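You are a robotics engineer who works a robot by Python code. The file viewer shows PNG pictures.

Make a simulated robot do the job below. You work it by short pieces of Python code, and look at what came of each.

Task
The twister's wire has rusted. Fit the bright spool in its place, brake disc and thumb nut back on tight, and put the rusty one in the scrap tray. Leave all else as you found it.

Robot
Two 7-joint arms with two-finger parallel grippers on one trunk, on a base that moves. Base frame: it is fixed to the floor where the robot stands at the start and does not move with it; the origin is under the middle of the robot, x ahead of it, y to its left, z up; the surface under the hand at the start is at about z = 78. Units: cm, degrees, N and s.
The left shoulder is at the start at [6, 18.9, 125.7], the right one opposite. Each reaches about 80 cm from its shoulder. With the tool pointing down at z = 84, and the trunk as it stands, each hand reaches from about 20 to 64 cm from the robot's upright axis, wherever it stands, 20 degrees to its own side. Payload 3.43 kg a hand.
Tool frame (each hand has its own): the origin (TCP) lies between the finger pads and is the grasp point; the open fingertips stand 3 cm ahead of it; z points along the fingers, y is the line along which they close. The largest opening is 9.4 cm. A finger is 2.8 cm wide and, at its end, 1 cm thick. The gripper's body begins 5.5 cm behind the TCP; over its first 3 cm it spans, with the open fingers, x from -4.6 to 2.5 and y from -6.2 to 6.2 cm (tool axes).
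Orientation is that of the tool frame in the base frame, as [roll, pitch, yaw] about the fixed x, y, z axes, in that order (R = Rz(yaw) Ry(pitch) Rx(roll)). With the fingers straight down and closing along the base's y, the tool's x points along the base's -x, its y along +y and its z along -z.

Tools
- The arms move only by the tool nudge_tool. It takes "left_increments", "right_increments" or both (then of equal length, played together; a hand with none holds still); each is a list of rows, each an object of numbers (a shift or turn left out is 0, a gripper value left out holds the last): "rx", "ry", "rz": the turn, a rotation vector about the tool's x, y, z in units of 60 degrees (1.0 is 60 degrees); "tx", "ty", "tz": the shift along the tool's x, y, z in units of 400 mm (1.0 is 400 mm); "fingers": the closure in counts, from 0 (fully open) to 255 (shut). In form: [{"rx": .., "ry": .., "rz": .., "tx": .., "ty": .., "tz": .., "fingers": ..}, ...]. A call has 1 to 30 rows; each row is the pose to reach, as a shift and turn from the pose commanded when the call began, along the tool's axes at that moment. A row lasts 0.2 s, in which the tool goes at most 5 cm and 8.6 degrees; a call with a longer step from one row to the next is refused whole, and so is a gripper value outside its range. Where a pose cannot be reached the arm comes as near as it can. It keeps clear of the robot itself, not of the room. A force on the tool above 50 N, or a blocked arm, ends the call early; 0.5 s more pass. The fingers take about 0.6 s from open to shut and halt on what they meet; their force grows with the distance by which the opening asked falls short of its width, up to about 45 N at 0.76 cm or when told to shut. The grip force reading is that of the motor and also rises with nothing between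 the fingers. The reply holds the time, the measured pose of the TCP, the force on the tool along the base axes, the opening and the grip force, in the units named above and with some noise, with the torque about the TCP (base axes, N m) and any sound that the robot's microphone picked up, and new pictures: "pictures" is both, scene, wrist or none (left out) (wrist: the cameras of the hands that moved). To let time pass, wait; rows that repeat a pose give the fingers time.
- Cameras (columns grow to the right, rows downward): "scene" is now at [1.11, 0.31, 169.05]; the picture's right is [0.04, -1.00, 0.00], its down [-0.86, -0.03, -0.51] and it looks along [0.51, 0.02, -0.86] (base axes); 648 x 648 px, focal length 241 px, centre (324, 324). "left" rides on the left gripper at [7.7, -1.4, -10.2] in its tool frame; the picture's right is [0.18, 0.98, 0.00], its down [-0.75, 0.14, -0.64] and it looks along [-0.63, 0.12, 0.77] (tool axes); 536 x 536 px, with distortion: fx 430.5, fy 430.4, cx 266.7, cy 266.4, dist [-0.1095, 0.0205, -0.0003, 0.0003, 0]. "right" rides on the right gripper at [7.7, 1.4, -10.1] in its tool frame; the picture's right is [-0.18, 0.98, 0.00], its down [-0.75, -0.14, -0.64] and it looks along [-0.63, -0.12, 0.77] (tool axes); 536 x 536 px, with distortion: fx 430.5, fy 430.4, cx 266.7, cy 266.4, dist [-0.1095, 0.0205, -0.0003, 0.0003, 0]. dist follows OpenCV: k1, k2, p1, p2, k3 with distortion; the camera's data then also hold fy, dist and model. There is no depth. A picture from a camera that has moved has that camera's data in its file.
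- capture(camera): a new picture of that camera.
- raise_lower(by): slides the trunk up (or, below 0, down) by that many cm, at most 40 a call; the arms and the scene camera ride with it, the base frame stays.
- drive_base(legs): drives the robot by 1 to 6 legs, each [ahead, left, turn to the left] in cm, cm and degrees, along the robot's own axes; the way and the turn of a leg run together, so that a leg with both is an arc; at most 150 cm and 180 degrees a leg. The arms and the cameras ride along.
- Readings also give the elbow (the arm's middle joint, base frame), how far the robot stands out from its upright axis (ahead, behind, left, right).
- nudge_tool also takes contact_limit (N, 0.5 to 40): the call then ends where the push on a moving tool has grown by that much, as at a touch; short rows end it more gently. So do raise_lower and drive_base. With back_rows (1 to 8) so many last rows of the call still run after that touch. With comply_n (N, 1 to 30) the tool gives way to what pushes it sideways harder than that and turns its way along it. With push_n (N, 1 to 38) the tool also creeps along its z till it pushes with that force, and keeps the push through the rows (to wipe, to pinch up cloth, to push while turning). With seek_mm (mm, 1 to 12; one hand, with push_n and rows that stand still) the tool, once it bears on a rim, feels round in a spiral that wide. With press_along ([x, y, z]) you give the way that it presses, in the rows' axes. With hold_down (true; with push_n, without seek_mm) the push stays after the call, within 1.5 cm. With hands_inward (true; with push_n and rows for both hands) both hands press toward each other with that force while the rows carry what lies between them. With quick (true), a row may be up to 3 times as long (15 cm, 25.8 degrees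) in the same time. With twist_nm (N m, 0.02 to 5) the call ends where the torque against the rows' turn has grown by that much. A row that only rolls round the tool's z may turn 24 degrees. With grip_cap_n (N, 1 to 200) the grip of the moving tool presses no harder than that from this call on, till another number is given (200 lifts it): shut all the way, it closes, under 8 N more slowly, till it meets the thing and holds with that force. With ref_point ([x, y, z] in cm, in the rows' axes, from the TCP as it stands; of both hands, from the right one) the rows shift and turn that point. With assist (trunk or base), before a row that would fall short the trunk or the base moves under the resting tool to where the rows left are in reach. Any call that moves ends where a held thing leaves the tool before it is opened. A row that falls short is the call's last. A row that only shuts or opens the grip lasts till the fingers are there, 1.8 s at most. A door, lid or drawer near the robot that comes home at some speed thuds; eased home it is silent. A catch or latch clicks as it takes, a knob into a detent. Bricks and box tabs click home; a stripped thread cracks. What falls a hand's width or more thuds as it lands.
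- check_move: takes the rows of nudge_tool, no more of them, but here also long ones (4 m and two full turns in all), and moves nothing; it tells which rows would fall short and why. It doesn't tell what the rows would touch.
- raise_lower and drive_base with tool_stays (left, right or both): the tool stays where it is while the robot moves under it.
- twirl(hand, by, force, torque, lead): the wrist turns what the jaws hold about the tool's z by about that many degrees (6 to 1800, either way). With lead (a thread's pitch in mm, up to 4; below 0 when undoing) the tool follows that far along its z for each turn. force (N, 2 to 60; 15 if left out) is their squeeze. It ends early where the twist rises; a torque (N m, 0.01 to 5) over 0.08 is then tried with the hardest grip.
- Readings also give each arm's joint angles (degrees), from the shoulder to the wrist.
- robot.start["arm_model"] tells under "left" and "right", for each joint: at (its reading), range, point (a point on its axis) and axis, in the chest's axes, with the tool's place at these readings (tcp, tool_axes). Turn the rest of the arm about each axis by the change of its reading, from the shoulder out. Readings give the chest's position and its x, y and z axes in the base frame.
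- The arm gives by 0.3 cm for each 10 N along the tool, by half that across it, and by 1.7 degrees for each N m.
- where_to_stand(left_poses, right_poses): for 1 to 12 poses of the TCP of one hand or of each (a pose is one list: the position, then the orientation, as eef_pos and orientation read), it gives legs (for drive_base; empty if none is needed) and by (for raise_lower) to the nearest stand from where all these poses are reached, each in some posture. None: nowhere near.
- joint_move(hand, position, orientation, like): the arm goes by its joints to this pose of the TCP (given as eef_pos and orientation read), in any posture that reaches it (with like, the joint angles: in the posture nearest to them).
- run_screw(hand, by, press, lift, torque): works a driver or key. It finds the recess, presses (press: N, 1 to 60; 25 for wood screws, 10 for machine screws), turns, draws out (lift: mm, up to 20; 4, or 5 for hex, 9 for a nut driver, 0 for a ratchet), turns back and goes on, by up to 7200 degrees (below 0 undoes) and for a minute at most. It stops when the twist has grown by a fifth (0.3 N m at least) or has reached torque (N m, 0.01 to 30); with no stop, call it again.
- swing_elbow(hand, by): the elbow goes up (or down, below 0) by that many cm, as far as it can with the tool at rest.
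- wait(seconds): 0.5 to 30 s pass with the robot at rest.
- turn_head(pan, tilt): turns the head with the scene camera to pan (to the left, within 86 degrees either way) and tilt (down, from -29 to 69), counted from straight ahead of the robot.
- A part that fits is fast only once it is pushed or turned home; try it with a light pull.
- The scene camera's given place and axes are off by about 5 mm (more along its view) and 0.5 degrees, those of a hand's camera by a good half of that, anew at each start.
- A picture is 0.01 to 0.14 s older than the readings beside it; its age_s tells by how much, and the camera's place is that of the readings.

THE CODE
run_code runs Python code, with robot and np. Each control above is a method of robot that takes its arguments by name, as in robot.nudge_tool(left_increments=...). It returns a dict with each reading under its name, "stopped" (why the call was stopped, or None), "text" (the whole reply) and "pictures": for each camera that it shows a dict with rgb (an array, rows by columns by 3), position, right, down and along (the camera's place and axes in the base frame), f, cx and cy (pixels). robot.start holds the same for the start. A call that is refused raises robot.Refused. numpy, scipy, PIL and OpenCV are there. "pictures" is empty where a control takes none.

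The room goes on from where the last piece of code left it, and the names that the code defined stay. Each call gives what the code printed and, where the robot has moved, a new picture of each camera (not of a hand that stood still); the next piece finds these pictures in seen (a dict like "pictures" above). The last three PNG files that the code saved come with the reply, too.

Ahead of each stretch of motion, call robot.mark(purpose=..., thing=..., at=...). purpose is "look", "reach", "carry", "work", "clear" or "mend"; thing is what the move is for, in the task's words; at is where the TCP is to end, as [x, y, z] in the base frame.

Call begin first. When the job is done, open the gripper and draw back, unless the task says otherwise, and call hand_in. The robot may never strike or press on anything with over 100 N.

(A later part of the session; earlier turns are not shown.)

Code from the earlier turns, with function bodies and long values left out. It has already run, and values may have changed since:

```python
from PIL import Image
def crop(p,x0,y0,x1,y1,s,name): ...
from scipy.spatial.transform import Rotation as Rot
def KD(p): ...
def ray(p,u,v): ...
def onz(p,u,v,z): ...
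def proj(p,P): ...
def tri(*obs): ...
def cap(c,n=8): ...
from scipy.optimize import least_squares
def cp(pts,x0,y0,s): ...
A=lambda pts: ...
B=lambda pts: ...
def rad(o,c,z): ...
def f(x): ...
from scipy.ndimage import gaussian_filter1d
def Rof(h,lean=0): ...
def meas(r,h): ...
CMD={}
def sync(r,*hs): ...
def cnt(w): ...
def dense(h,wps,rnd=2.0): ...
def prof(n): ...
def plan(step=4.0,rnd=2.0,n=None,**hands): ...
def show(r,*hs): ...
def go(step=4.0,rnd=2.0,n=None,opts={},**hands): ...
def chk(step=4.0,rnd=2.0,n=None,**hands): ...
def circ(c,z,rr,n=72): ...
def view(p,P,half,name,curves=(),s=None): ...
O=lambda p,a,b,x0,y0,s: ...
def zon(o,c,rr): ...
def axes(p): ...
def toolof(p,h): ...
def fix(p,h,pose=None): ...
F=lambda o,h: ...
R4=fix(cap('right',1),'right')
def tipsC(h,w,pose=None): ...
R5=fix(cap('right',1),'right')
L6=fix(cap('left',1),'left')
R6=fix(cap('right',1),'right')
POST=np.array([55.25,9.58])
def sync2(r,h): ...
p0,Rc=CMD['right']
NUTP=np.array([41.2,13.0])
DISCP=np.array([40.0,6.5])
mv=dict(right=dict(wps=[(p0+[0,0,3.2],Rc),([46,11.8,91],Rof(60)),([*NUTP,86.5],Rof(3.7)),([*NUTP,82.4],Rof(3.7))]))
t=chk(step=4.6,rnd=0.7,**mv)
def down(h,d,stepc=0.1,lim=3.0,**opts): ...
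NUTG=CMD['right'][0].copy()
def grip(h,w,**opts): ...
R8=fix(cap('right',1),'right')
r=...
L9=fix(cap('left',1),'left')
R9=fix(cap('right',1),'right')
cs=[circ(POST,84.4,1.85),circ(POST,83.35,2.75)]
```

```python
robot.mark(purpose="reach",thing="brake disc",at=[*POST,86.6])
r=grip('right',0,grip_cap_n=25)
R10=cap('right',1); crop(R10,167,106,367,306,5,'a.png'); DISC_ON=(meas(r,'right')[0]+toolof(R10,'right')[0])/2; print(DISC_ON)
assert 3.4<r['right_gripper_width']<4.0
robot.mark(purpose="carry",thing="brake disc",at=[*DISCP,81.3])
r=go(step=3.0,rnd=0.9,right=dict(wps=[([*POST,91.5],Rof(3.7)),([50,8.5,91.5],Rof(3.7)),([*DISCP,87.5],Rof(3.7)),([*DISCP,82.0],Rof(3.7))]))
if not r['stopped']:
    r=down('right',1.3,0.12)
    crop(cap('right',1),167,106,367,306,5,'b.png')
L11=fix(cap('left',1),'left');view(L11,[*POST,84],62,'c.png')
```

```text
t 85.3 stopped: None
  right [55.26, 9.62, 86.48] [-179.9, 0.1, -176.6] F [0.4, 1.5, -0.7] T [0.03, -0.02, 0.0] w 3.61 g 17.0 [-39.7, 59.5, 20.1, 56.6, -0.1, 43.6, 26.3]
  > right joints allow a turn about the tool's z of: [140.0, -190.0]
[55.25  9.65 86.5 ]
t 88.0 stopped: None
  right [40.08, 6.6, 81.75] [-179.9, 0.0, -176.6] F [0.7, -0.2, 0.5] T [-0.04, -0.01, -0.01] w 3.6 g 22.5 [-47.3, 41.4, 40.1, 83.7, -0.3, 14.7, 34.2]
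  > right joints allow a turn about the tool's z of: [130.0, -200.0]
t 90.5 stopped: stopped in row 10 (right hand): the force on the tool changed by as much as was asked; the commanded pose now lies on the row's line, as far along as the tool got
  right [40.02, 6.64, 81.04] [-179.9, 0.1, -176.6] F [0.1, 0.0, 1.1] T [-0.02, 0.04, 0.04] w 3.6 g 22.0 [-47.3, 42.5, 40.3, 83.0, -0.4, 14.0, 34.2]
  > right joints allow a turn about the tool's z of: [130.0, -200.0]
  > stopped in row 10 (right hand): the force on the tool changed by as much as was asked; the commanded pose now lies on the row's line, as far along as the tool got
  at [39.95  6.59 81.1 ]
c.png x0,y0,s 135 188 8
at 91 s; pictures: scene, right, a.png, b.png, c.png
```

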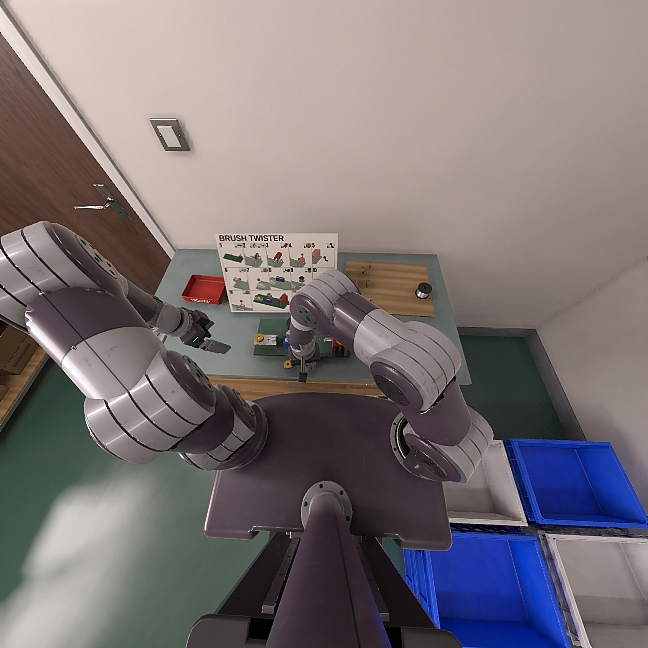

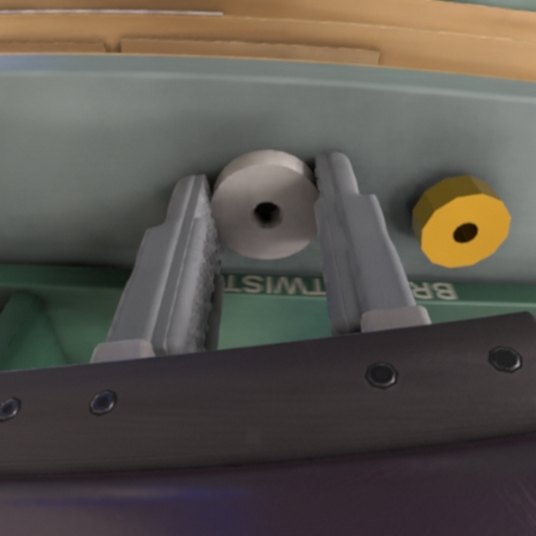

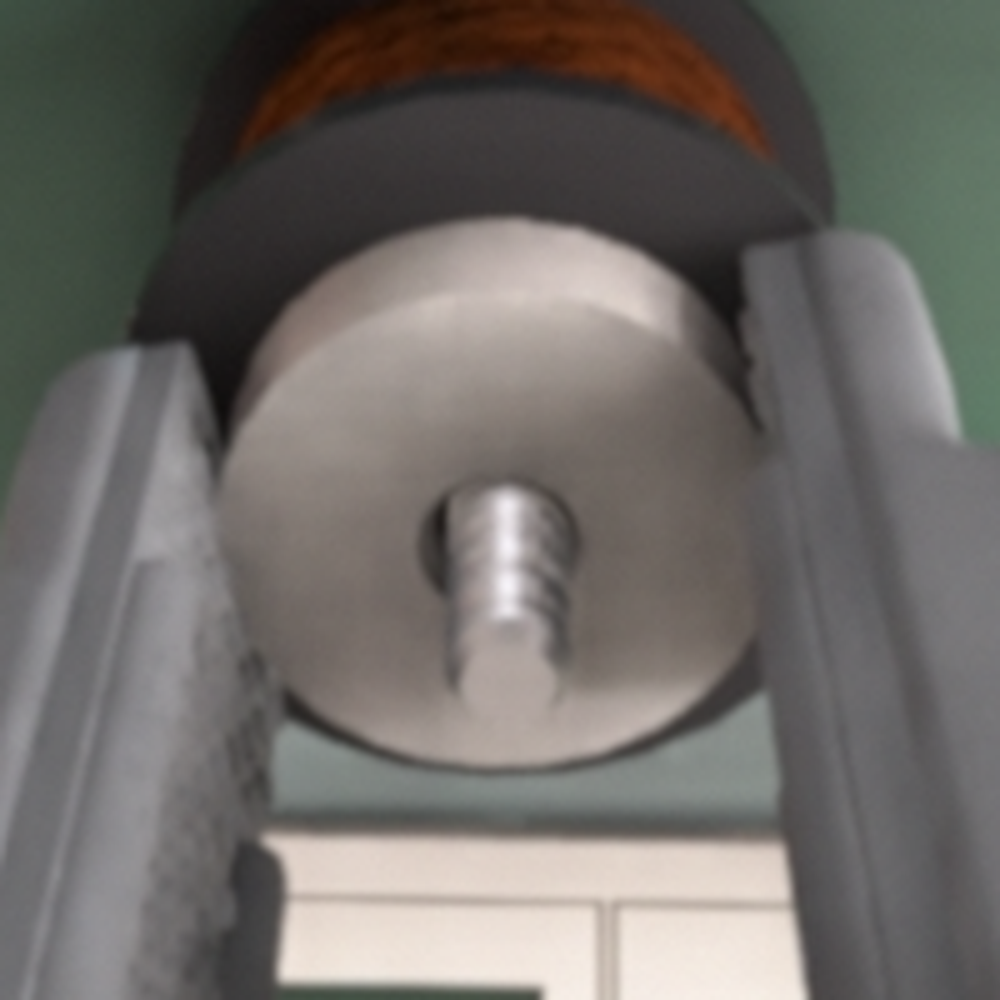

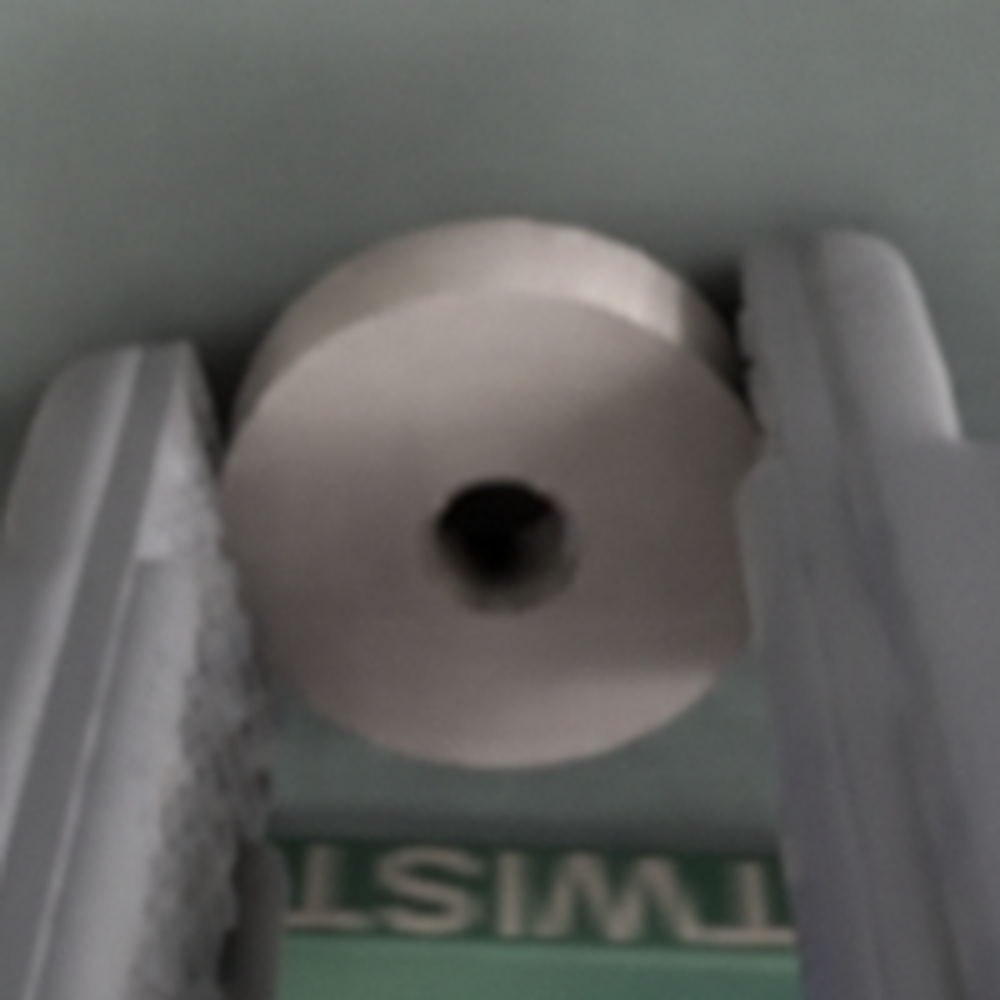

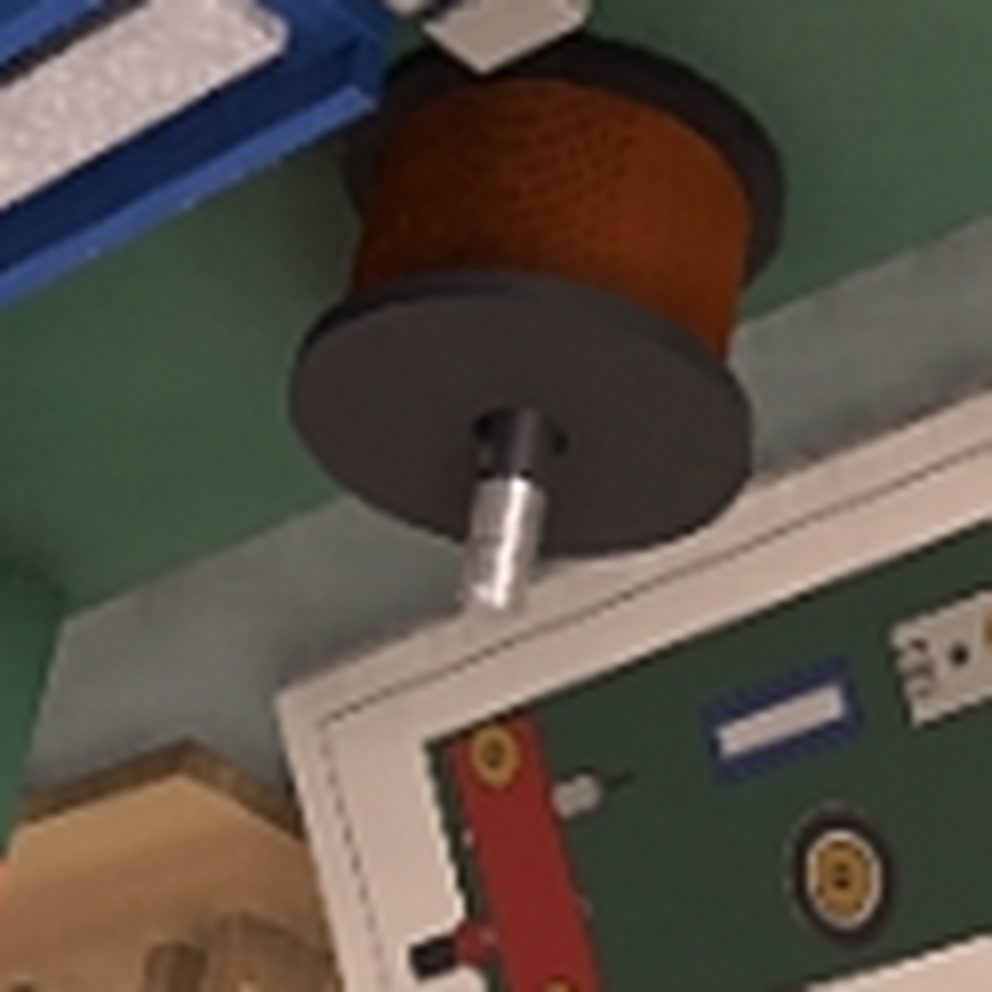

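```python
DISCG=CMD['right'][0].copy()
RB=Rof(-28,20); RLs=Rof(-17,20)
BR=np.array([65.2,-44.4,82.5])
gL=np.array([*POST,83.2])-0.8*RLs[:,2]
gR=BR-0.8*RB[:,2]
CMD['left']=(np.array([44.95,31.96,99.03]),CMD['left'][1])
print(r['left_eef_pos'],r['left_orientation'])
mv=dict(right=dict(wps=[([40,5.5,95],Rof(3.7)),([45,-14,98],Rof(-8,5)),(gR-10*RB[:,2]+[-1.5,2.5,0],Rof(-26,18)),(gR-6.5*RB[:,2],RB)],w=7.6,wi=5),
        left=dict(wps=[([49,20,97],Rof(-32,20)),(gL+[-1.5,0.5,8],RLs),(gL,RLs)],w=7.4))
t=chk(step=4.0,rnd=1.5,**mv)
t2=chk(step=6,right=dict(wps=mv['right']['wps']+[(gR+[0.5,-0.3,0],RB)]))
assert 'every row' in t and 'every row' in t2
robot.mark(purpose="clear",thing="brake disc",at=[40,5.5,95])
r=grip('right',5.0,grip_cap_n=200)
R12=fix(cap('right',1),'right')
robot.mark(purpose="reach",thing="rusty spool and bright spool",at=list(gL))
r=go(step=4.0,rnd=1.5,**mv)
l=cap('left',1);rr_=cap('right',1);print(toolof(l,'left')[0],gL,toolof(rr_,'right')[0],CMD['right'][0])
L13=fix(l,'left');R13=fix(rr_,'right')
view(L13,[*POST,83.4],110,'a.png',[circ(POST,83.4,2.75),circ(POST,86,0.33,12)]);view(R13,BR,100,'b.png',[circ(BR,82.7,2.75),circ(BR,78.6,2.75)])
```

```text
[44.9, 31.89, 99.13] [-180.0, 20.0, 122.2]
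21 rows: every row is in reach
16 rows: every row is in reach
t 91.1 stopped: None
  right [40.0, 6.62, 81.06] [-179.9, 0.0, -176.6] F [0.1, 0.4, 0.1] T [-0.01, 0.02, -0.01] w 4.96 g 0.0 [-47.3, 42.5, 40.3, 83.1, -0.3, 14.1, 34.2]
  > right joints allow a turn about the tool's z of: [130.0, -200.0]
t 96.4 stopped: None
  right [62.95, -43.18, 89.38] [179.6, 20.1, 151.9] F [0.4, -1.1, -1.2] T [-0.02, 0.03, 0.0] w 7.6 g 0.1 [17.7, 58.1, 20.5, 54.7, 0.2, 26.5, 0.4]
  left [55.14, 9.69, 84.13] [180.0, 19.8, 163.0] F [0.6, -0.2, -0.1] T [-0.01, 0.0, 0.01] w 7.39 g 0.1 [-6.9, 16.2, 76.9, 67.0, 84.2, 0.1, -84.3]
  > left joints allow a turn about the tool's z of: [330.0, -330.0]
  > right joints allow a turn about the tool's z of: [170.0, -170.0]
[55.09  9.72 83.98] [54.99  9.66 83.95] [ 62.82 -43.21  89.5 ] [ 63.   -43.23  89.36]
a.png x0,y0,s 150 130 4
b.png x0,y0,s 167 48 5
at 96 s; pictures: scene, right, left, a.png, b.png
```

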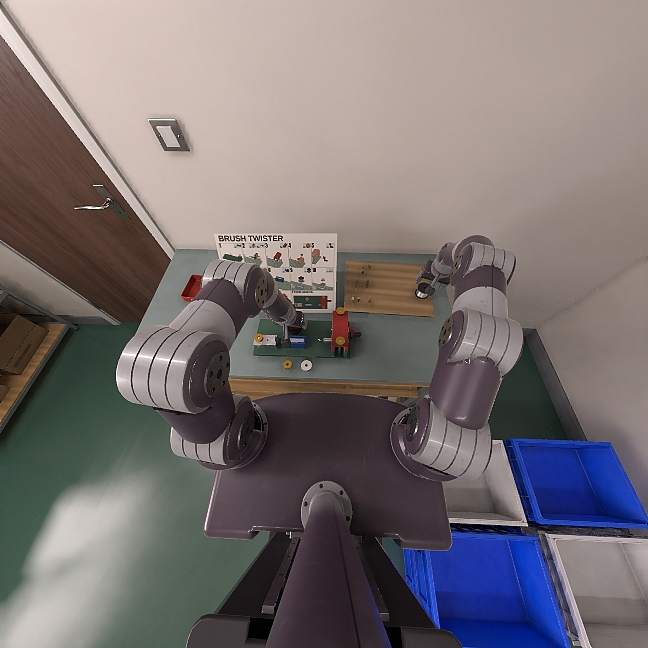

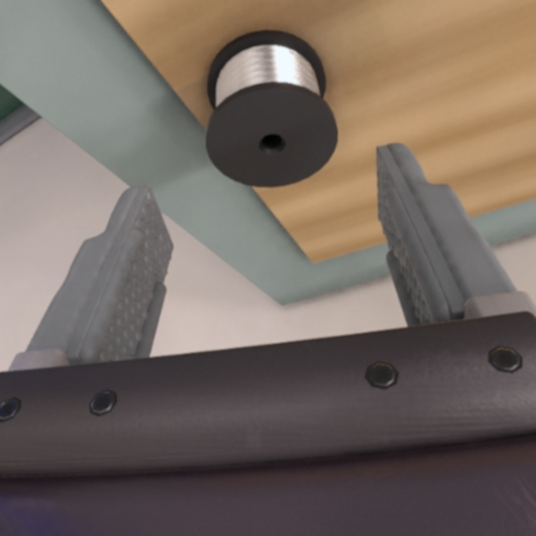

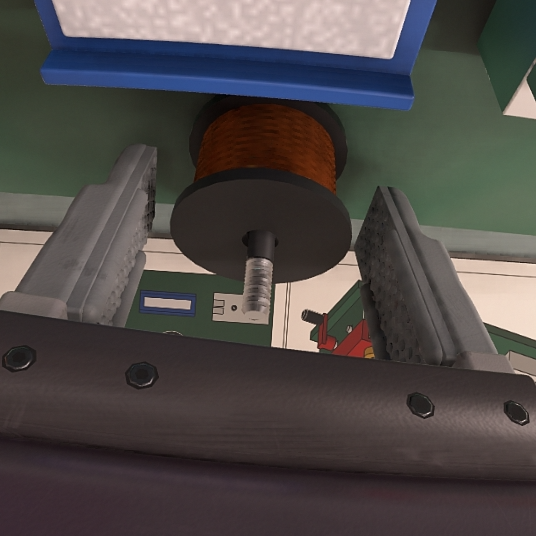

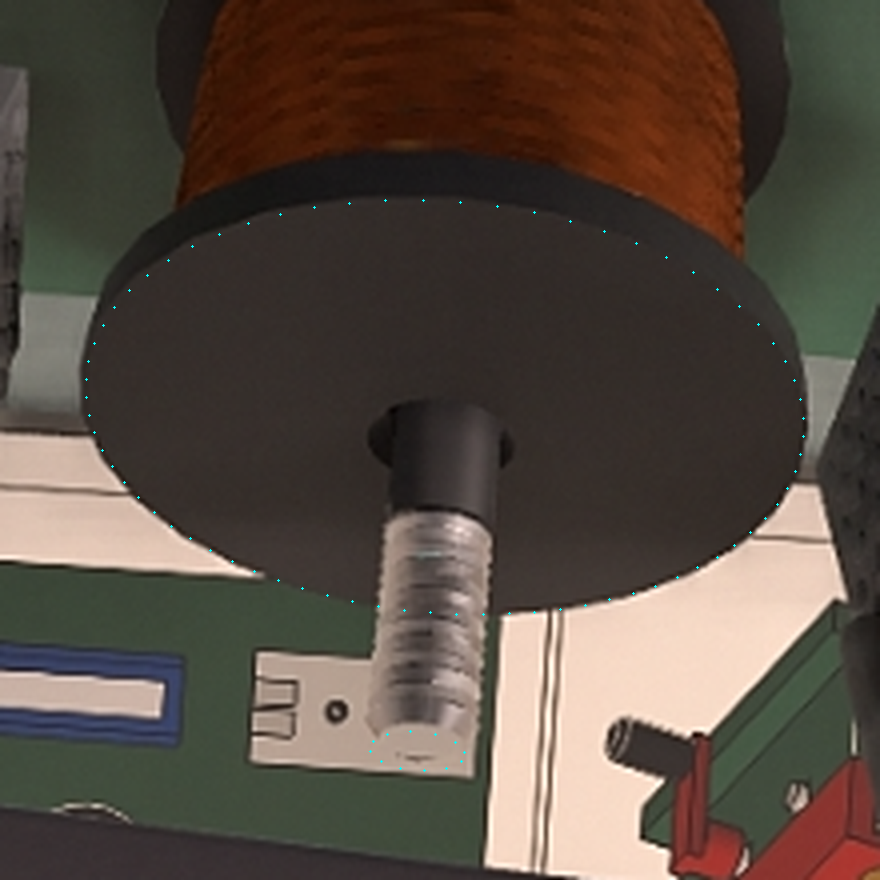

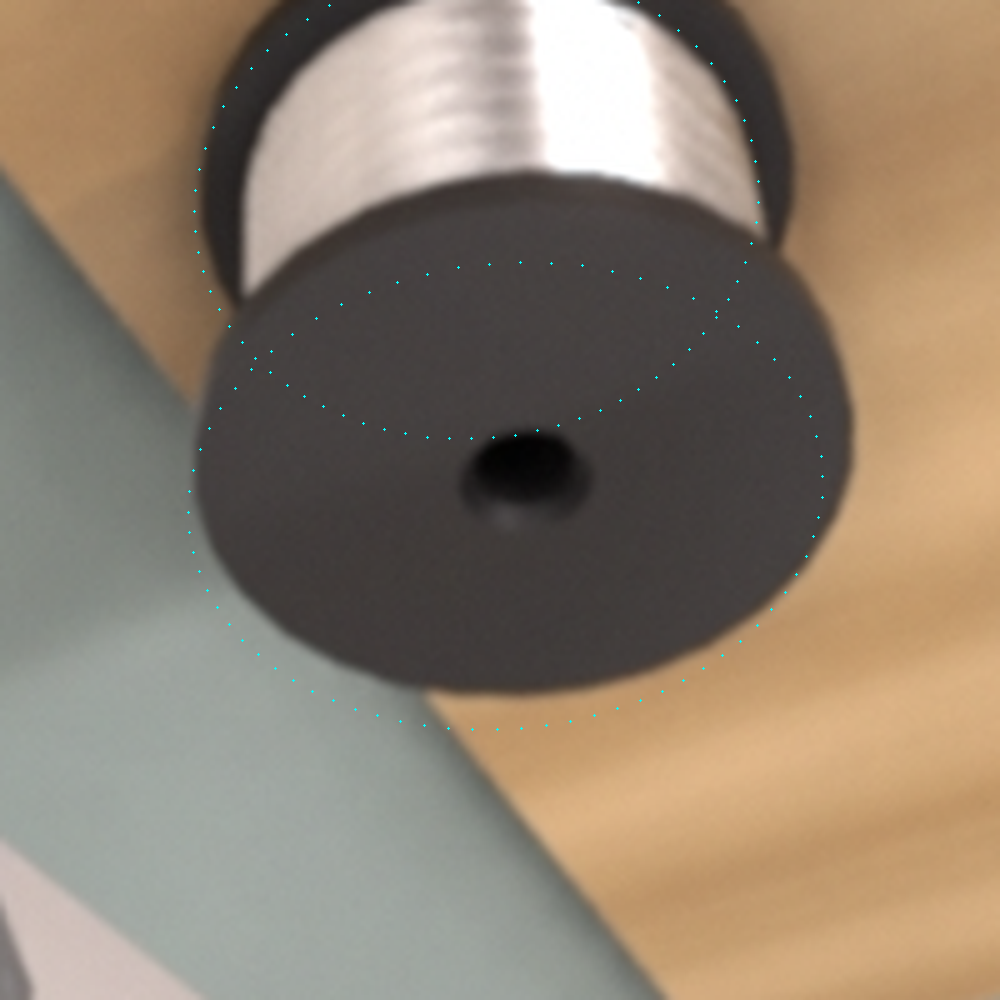

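```python
from scipy.ndimage import map_coordinates,gaussian_filter
def edges(p,C,rng=4,thr=4,sign=0):
    g=gaussian_filter(p['rgb'].astype(float),(0.7,0.7,0))
    q=proj(p,C); t=np.gradient(q,axis=0); nrm=np.c_[t[:,1],-t[:,0]]; nrm/=np.linalg.norm(nrm,axis=1)[:,None]
    s=np.arange(-rng,rng+.01,0.1); out=[]
    for a,b in zip(q,nrm):
        xy=a+s[:,None]*b
        v=np.stack([map_coordinates(g[...,k],[xy[:,1],xy[:,0]],order=1) for k in range(3)],1)
        d=np.linalg.norm(gaussian_filter1d(v,5,axis=0,order=1,mode='nearest'),axis=1)*10
        i=d.argmax()
        if d[i]>thr and 3<i<len(s)-4: out.append(xy[i])
    return np.array(out)
def arc(c,Rm,dz,rr,a0,a1,n=20):
    a=np.radians(np.linspace(a0,a1,n)); return c+(Rm@np.c_[rr*np.cos(a),rr*np.sin(a),np.full(n,dz)].T).T
def fitarcs(p,c0,head,arcs,tilt=False,rngs=(6,3,2),name=None,half=110,fixz=False):
    x=np.r_[c0,0,0.]
    RM=lambda x:Rot.from_rotvec([x[3],x[4],0]).as_matrix()@Rot.from_euler('z',head,degrees=True).as_matrix()
    for rng in rngs:
        E=[edges(p,arc(x[:3],RM(x),*a),rng) for a in arcs]
        Ds=[np.array([ray(p,*e)[1] for e in Ek]).reshape(-1,3) for Ek in E]
        def f(x):
            Rm=RM(x); o=Rm.T@(p['position']-x[:3]); res=[]
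            for a,D in zip(arcs,Ds):
                d=D@Rm; Q=o+d*((a[0]-o[2])/d[:,2])[:,None]; res+=list(np.linalg.norm(Q[:,:2],axis=1)-a[1])
            return np.r_[res,x[3:]*(0.01 if tilt else 100),(x[2]-c0[2])*(100 if fixz else 0)]
        s=least_squares(f,x,loss='soft_l1',f_scale=0.02); x=s.x
    k=0;mr=[]
    for D in Ds: mr.append((len(D),round(float(np.median(s.fun[k:k+len(D)])),3) if len(D) else None));k+=len(D)
    print('fit',x[:3],'tilt',np.degrees(x[3:]),'mad',round(float(np.median(np.abs(s.fun))),3),mr)
    if name: view(p,x[:3]-[0,0,1],half,name,[arc(x[:3],RM(x),*a) for a in arcs])
    return x[:3],RM(x)
print(onz(*O(R13,527,479,167,48,5),83.0))
fitarcs(L13,np.r_[POST,83.4],-17,[(0,2.8,-100,-20),(0,2.8,20,100),(-.4,2.8,140,220)],name='a.png',rngs=(3,2))
cB,_=fitarcs(R13,onz(*O(R13,527,479,167,48,5),82.8),-28,[(0,2.8,-100,100,40),(-.4,2.8,140,220)],name='b.png')
for H in (4.0,4.2): fitarcs(R13,cB,-28,[(0,2.8,-100,100,40),(-.4,2.8,140,220),(-H,2.8,120,240)],name='c.png',rngs=(4,3))
```

```text
[ 64.66 -43.8   83.  ]
fit [55.31  9.56 83.35] tilt [0. 0.] mad 0.006 [(20, -0.001), (20, 0.002), (20, -0.002)]
a.png x0,y0,s 152 104 4
fit [ 64.95 -43.99  82.65] tilt [0. 0.] mad 0.006 [(40, 0.002), (20, -0.0)]
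b.png x0,y0,s 160 17 4
fit [ 64.91 -43.96  82.69] tilt [0. 0.] mad 0.01 [(40, -0.001), (20, -0.015), (20, 0.014)]
c.png x0,y0,s 160 17 4
fit [ 65.01 -44.02  82.59] tilt [-0.   -0.01] mad 0.017 [(40, 0.011), (20, 0.022), (20, -0.027)]
c.png x0,y0,s 160 17 4
at 96 s; pictures: a.png, b.png, c.png
```

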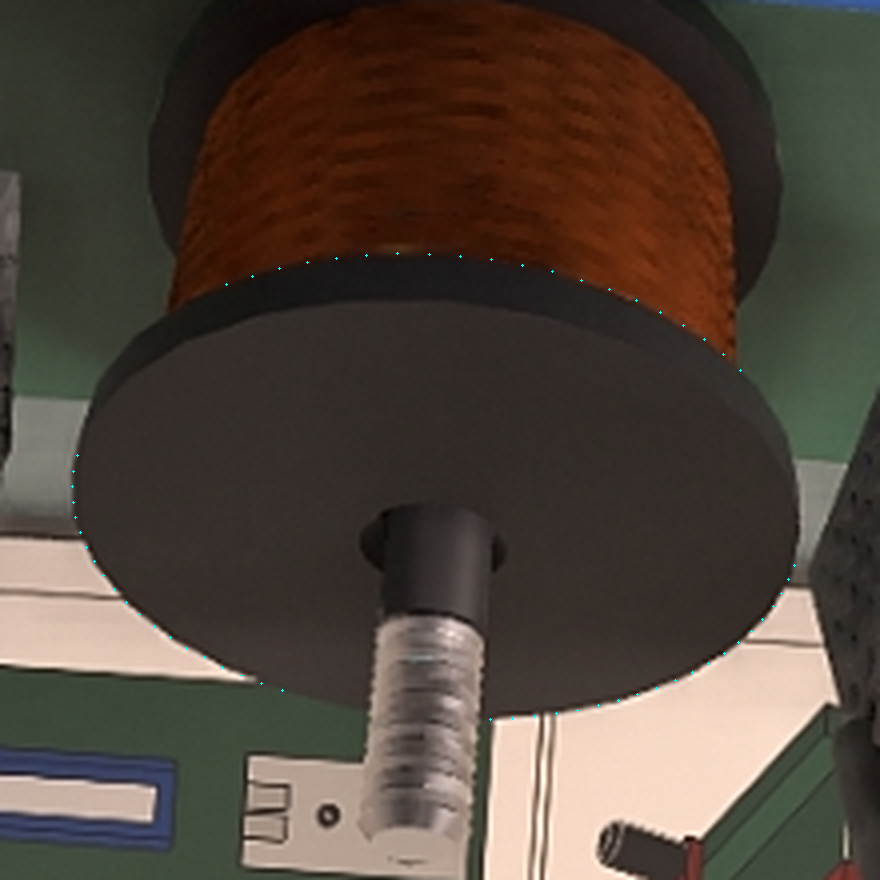

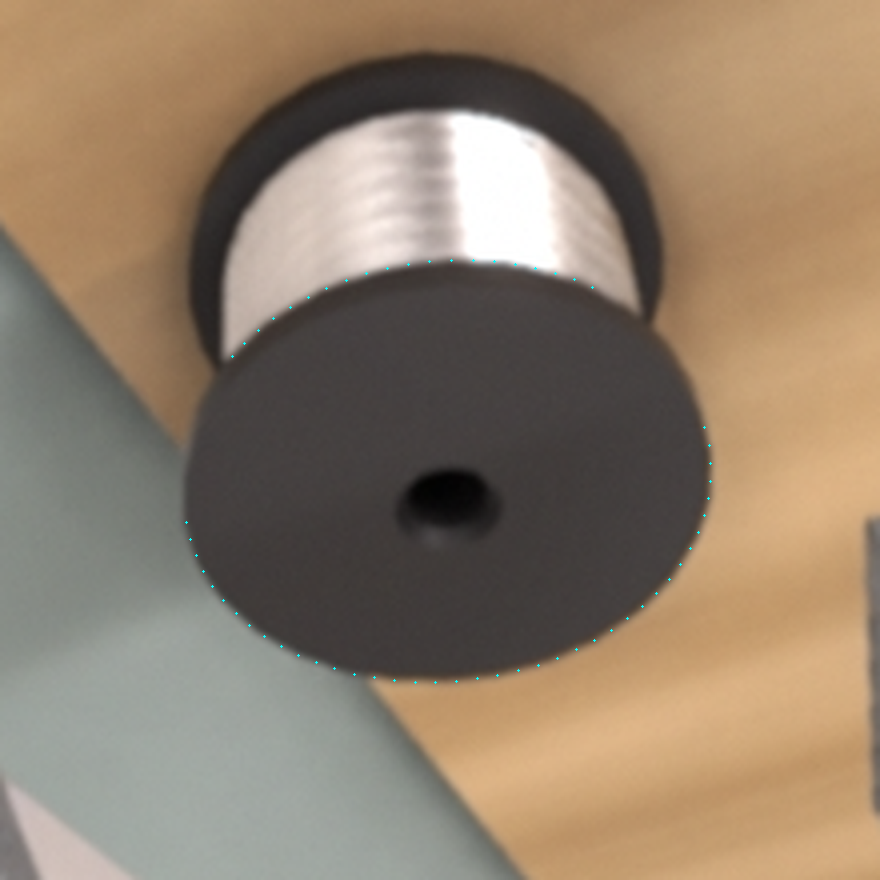

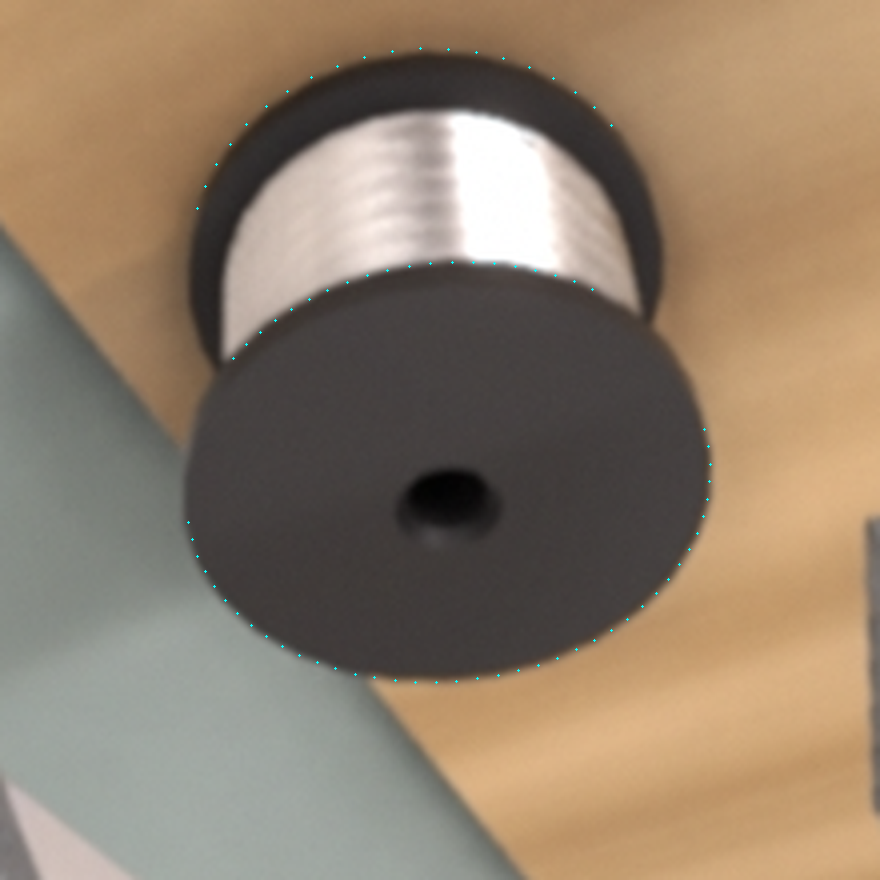

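```python
sync2(r,'right');sync2(r,'left')
BR=np.array([65.0,-43.98,82.42]); gR=BR-0.8*RB[:,2]
robot.mark(purpose="reach",thing="bright spool and rusty spool",at=list(gR))
r=go(step=2.2,right=dict(wps=[(gR,RB)],w=6.8),left=dict(wps=[CMD['left']],w=0))
SP=[(0,2.8,-70,70,30),(-.4,2.8,140,220),(-4.08,2.8,130,230)]
R14=fix(cap('right',1),'right'); pr,Rr=toolof(cap('right',1),'right')
c,Rm=fitarcs(R14,np.array([64.95,-43.99,82.65]),-28,SP,tilt=True); print('in hand',Rr.T@(c-[0,0,.2]-pr))
assert abs((Rr.T@(c-pr))[1])<0.3
r=grip('right',0)
R15=fix(cap('right',1),'right'); pr,Rr=toolof(cap('right',1),'right')
c,Rm=fitarcs(R15,c,-28,[(0,2.8,-45,45,30)]+SP[1:],tilt=True,name='a.png',half=125); print('in hand',Rr.T@(c-[0,0,.2]-pr),Rr.T@Rm[:,2])
L15=fix(cap('left',1),'left')
fitarcs(L15,np.r_[POST,83.4],-17,[(0,2.8,-50,-20),(0,2.8,20,50),(-.4,2.8,140,220)],name='b.png',tilt=True)
```

```text
t 98.0 stopped: None
  right [64.95, -43.85, 83.02] [-180.0, 20.2, 151.9] F [0.0, 0.0, 0.0] T [0.02, -0.01, -0.02] w 6.8 g 0.0 [17.2, 74.2, 15.2, 42.0, -0.7, 28.2, 1.5]
  left [55.03, 9.67, 84.05] [179.8, 20.0, 162.9] F [0.0, -0.5, -0.5] T [0.03, 0.04, 0.02] w 5.49 g 44.8 [-7.1, 15.6, 78.1, 66.2, 84.2, -0.1, -84.2]
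  > left joints allow a turn about the tool's z of: [330.0, -330.0]
  > right joints allow a turn about the tool's z of: [170.0, -170.0]
fit [ 64.95 -44.07  82.7 ] tilt [ 0.26 -0.2 ] mad 0.006 [(30, 0.0), (20, 0.001), (20, -0.005)]
in hand [-0.02 -0.15  0.63]
t 98.9 stopped: None
  right [64.98, -43.86, 83.01] [179.9, 20.3, 151.9] F [-0.1, 1.4, 0.7] T [0.02, -0.03, 0.04] w 5.3 g 45.0 [17.2, 74.3, 15.1, 41.9, -0.4, 28.2, 1.2]
  > right joints allow a turn about the tool's z of: [170.0, -170.0]
fit [ 65.29 -44.11  82.63] tilt [0.67 0.04] mad 0.005 [(30, -0.001), (20, 0.001), (20, -0.001)]
a.png x0,y0,s 139 98 4
in hand [-0.21 -0.04  0.67] [-0.35 -0.01 -0.94]
fit [55.14  9.41 83.38] tilt [0.23 0.18] mad 0.007 [(20, -0.001), (20, 0.0), (20, -0.001)]
b.png x0,y0,s 153 106 4
at 99 s; pictures: scene, right, left, a.png, b.png
```

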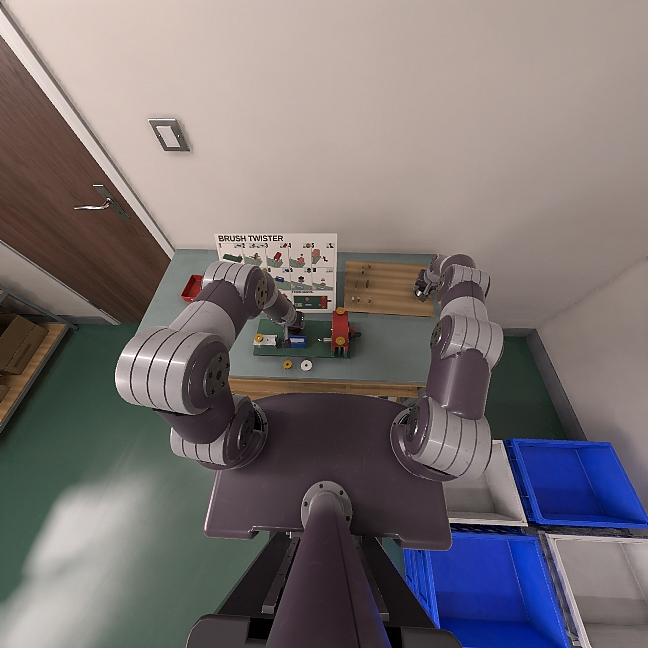

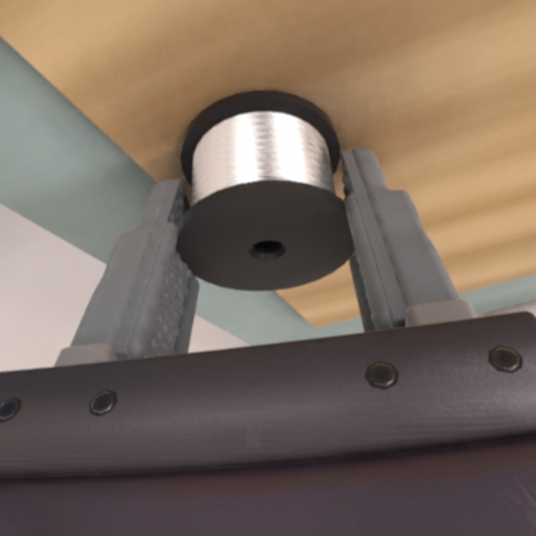

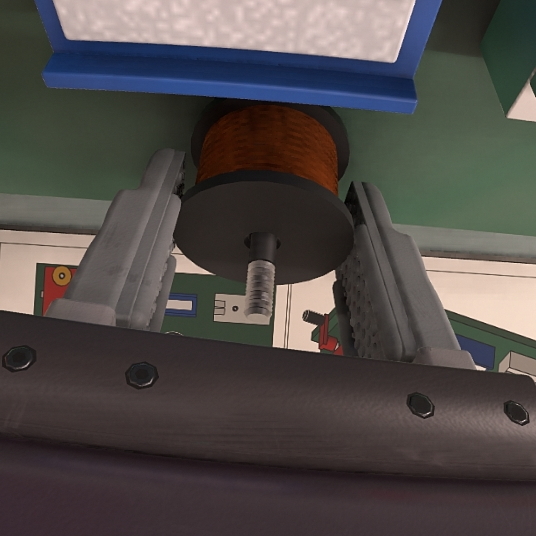

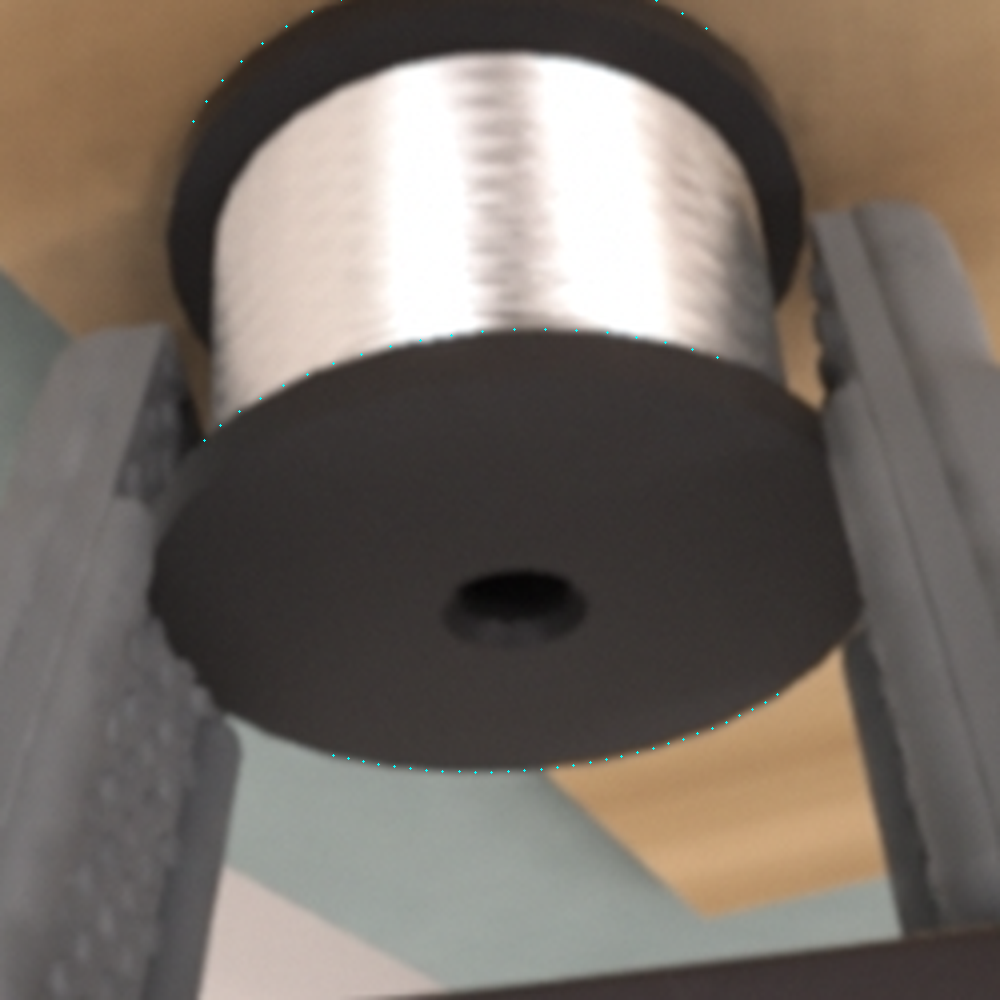

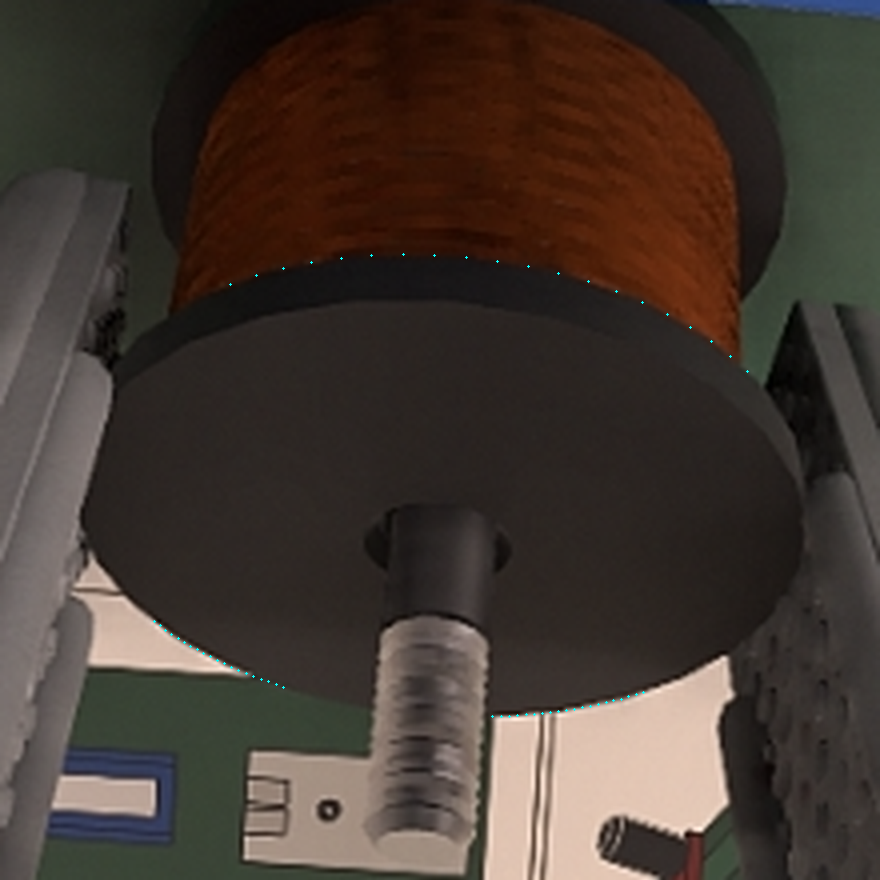

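```python
pL,RLc=CMD['left'];pR_,RRc=CMD['right']
mv=dict(left=dict(wps=[(pL+[0,0,8.5],RLc)]),right=dict(wps=[(pR_+[-0.5,0.3,3],RRc),(pR_+[-2.5,2,8],RRc)]))
t=chk(step=1.2,rnd=0.7,**mv); assert 'every row' in t
robot.mark(purpose="carry",thing="rusty spool",at=list(pL+[0,0,8.5]))
r=go(step=1.2,rnd=0.7,**mv)
assert not r['stopped'] and np.linalg.norm(r['left_force'])<7
Image.fromarray(cap('left',1)['rgb']).save('c.png')
RP=Rof(5,20.3)
cin=np.array([-0.21,-0.04,0.67])
hov=np.r_[POST,94.5]-RP@cin
mv=dict(left=dict(wps=[([53,15,96.5],Rof(-20,20)),([48.7,32.3,98.5],Rof(-33,20))]),right=dict(wps=[([56,-25,99],Rof(-17,20)),([53.5,0,99],Rof(0,20.3)),(hov,RP)]))
t=chk(step=4,**mv); assert 'every row' in t
robot.mark(purpose="carry",thing="bright spool",at=list(hov))
r=go(step=4,**mv)
rr_=cap('right',1);R16=fix(rr_,'right'); pr,Rr=toolof(rr_,'right'); print(pr,hov)
c,Rm=fitarcs(R16,pr+Rr@cin+[0,0,.2],5,[(0,2.8,-45,45,30)]+SP[1:],tilt=True); print('in hand',Rr.T@(c-[0,0,.2]-pr),Rr.T@Rm[:,2],'bottom',c-4.08*Rm[:,2])
L16=fix(cap('left',1),'left')
ax=np.array([c-k*Rm[:,2] for k in np.arange(4,15,.5)])
view(R16,[*POST,86],62,'a.png',[circ(POST,86,0.32,16),ax]);view(L16,[*POST,86],62,'b.png',[circ(POST,86,0.32,16),ax])
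```

```text
11 rows: every row is in reach
t 101.5 stopped: None
  left [55.17, 9.68, 92.46] [179.9, 20.0, 162.9] F [0.6, 0.8, -2.6] T [-0.02, 0.02, 0.05] w 5.49 g 45.0 [-7.3, 14.8, 48.9, 96.1, 82.3, -0.2, -82.1]
  right [62.42, -41.93, 91.02] [-180.0, 20.3, 151.9] F [0.5, 0.2, -2.7] T [0.04, 0.0, -0.01] w 5.3 g 45.2 [16.4, 52.9, 22.5, 59.1, -1.3, 25.2, 2.7]
  > left joints allow a turn about the tool's z of: [330.0, -330.0]
  > right joints allow a turn about the tool's z of: [170.0, -170.0]
17 rows: every row is in reach
t 106.0 stopped: None
  left [48.45, 32.22, 98.45] [-179.8, 20.1, 147.1] F [0.3, -0.5, -2.8] T [0.0, 0.01, 0.02] w 5.49 g 45.3 [40.1, 2.0, 46.0, 107.3, 50.8, 23.5, -109.9]
  right [54.97, 9.7, 94.95] [-180.0, 20.3, -175.2] F [-0.2, 0.5, -2.8] T [0.01, -0.01, 0.02] w 5.3 g 44.8 [-43.9, 32.8, 36.7, 70.3, -24.6, 24.2, 50.2]
  > left joints allow a turn about the tool's z of: [80.0, -300.0]
  > right joints allow a turn about the tool's z of: [130.0, -230.0]
[54.81  9.76 94.89] [54.82  9.58 95.06]
fit [55.26  9.77 94.52] tilt [0.04 0.4 ] mad 0.004 [(30, 0.0), (19, -0.0), (20, 0.0)]
in hand [-0.22 -0.03  0.69] [-0.35 -0.   -0.94] bottom [55.23  9.78 90.44]
a.png x0,y0,s 187 17 8
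b.png x0,y0,s -16 149 8
at 106 s; pictures: scene, right, left, c.png, a.png, b.png
```

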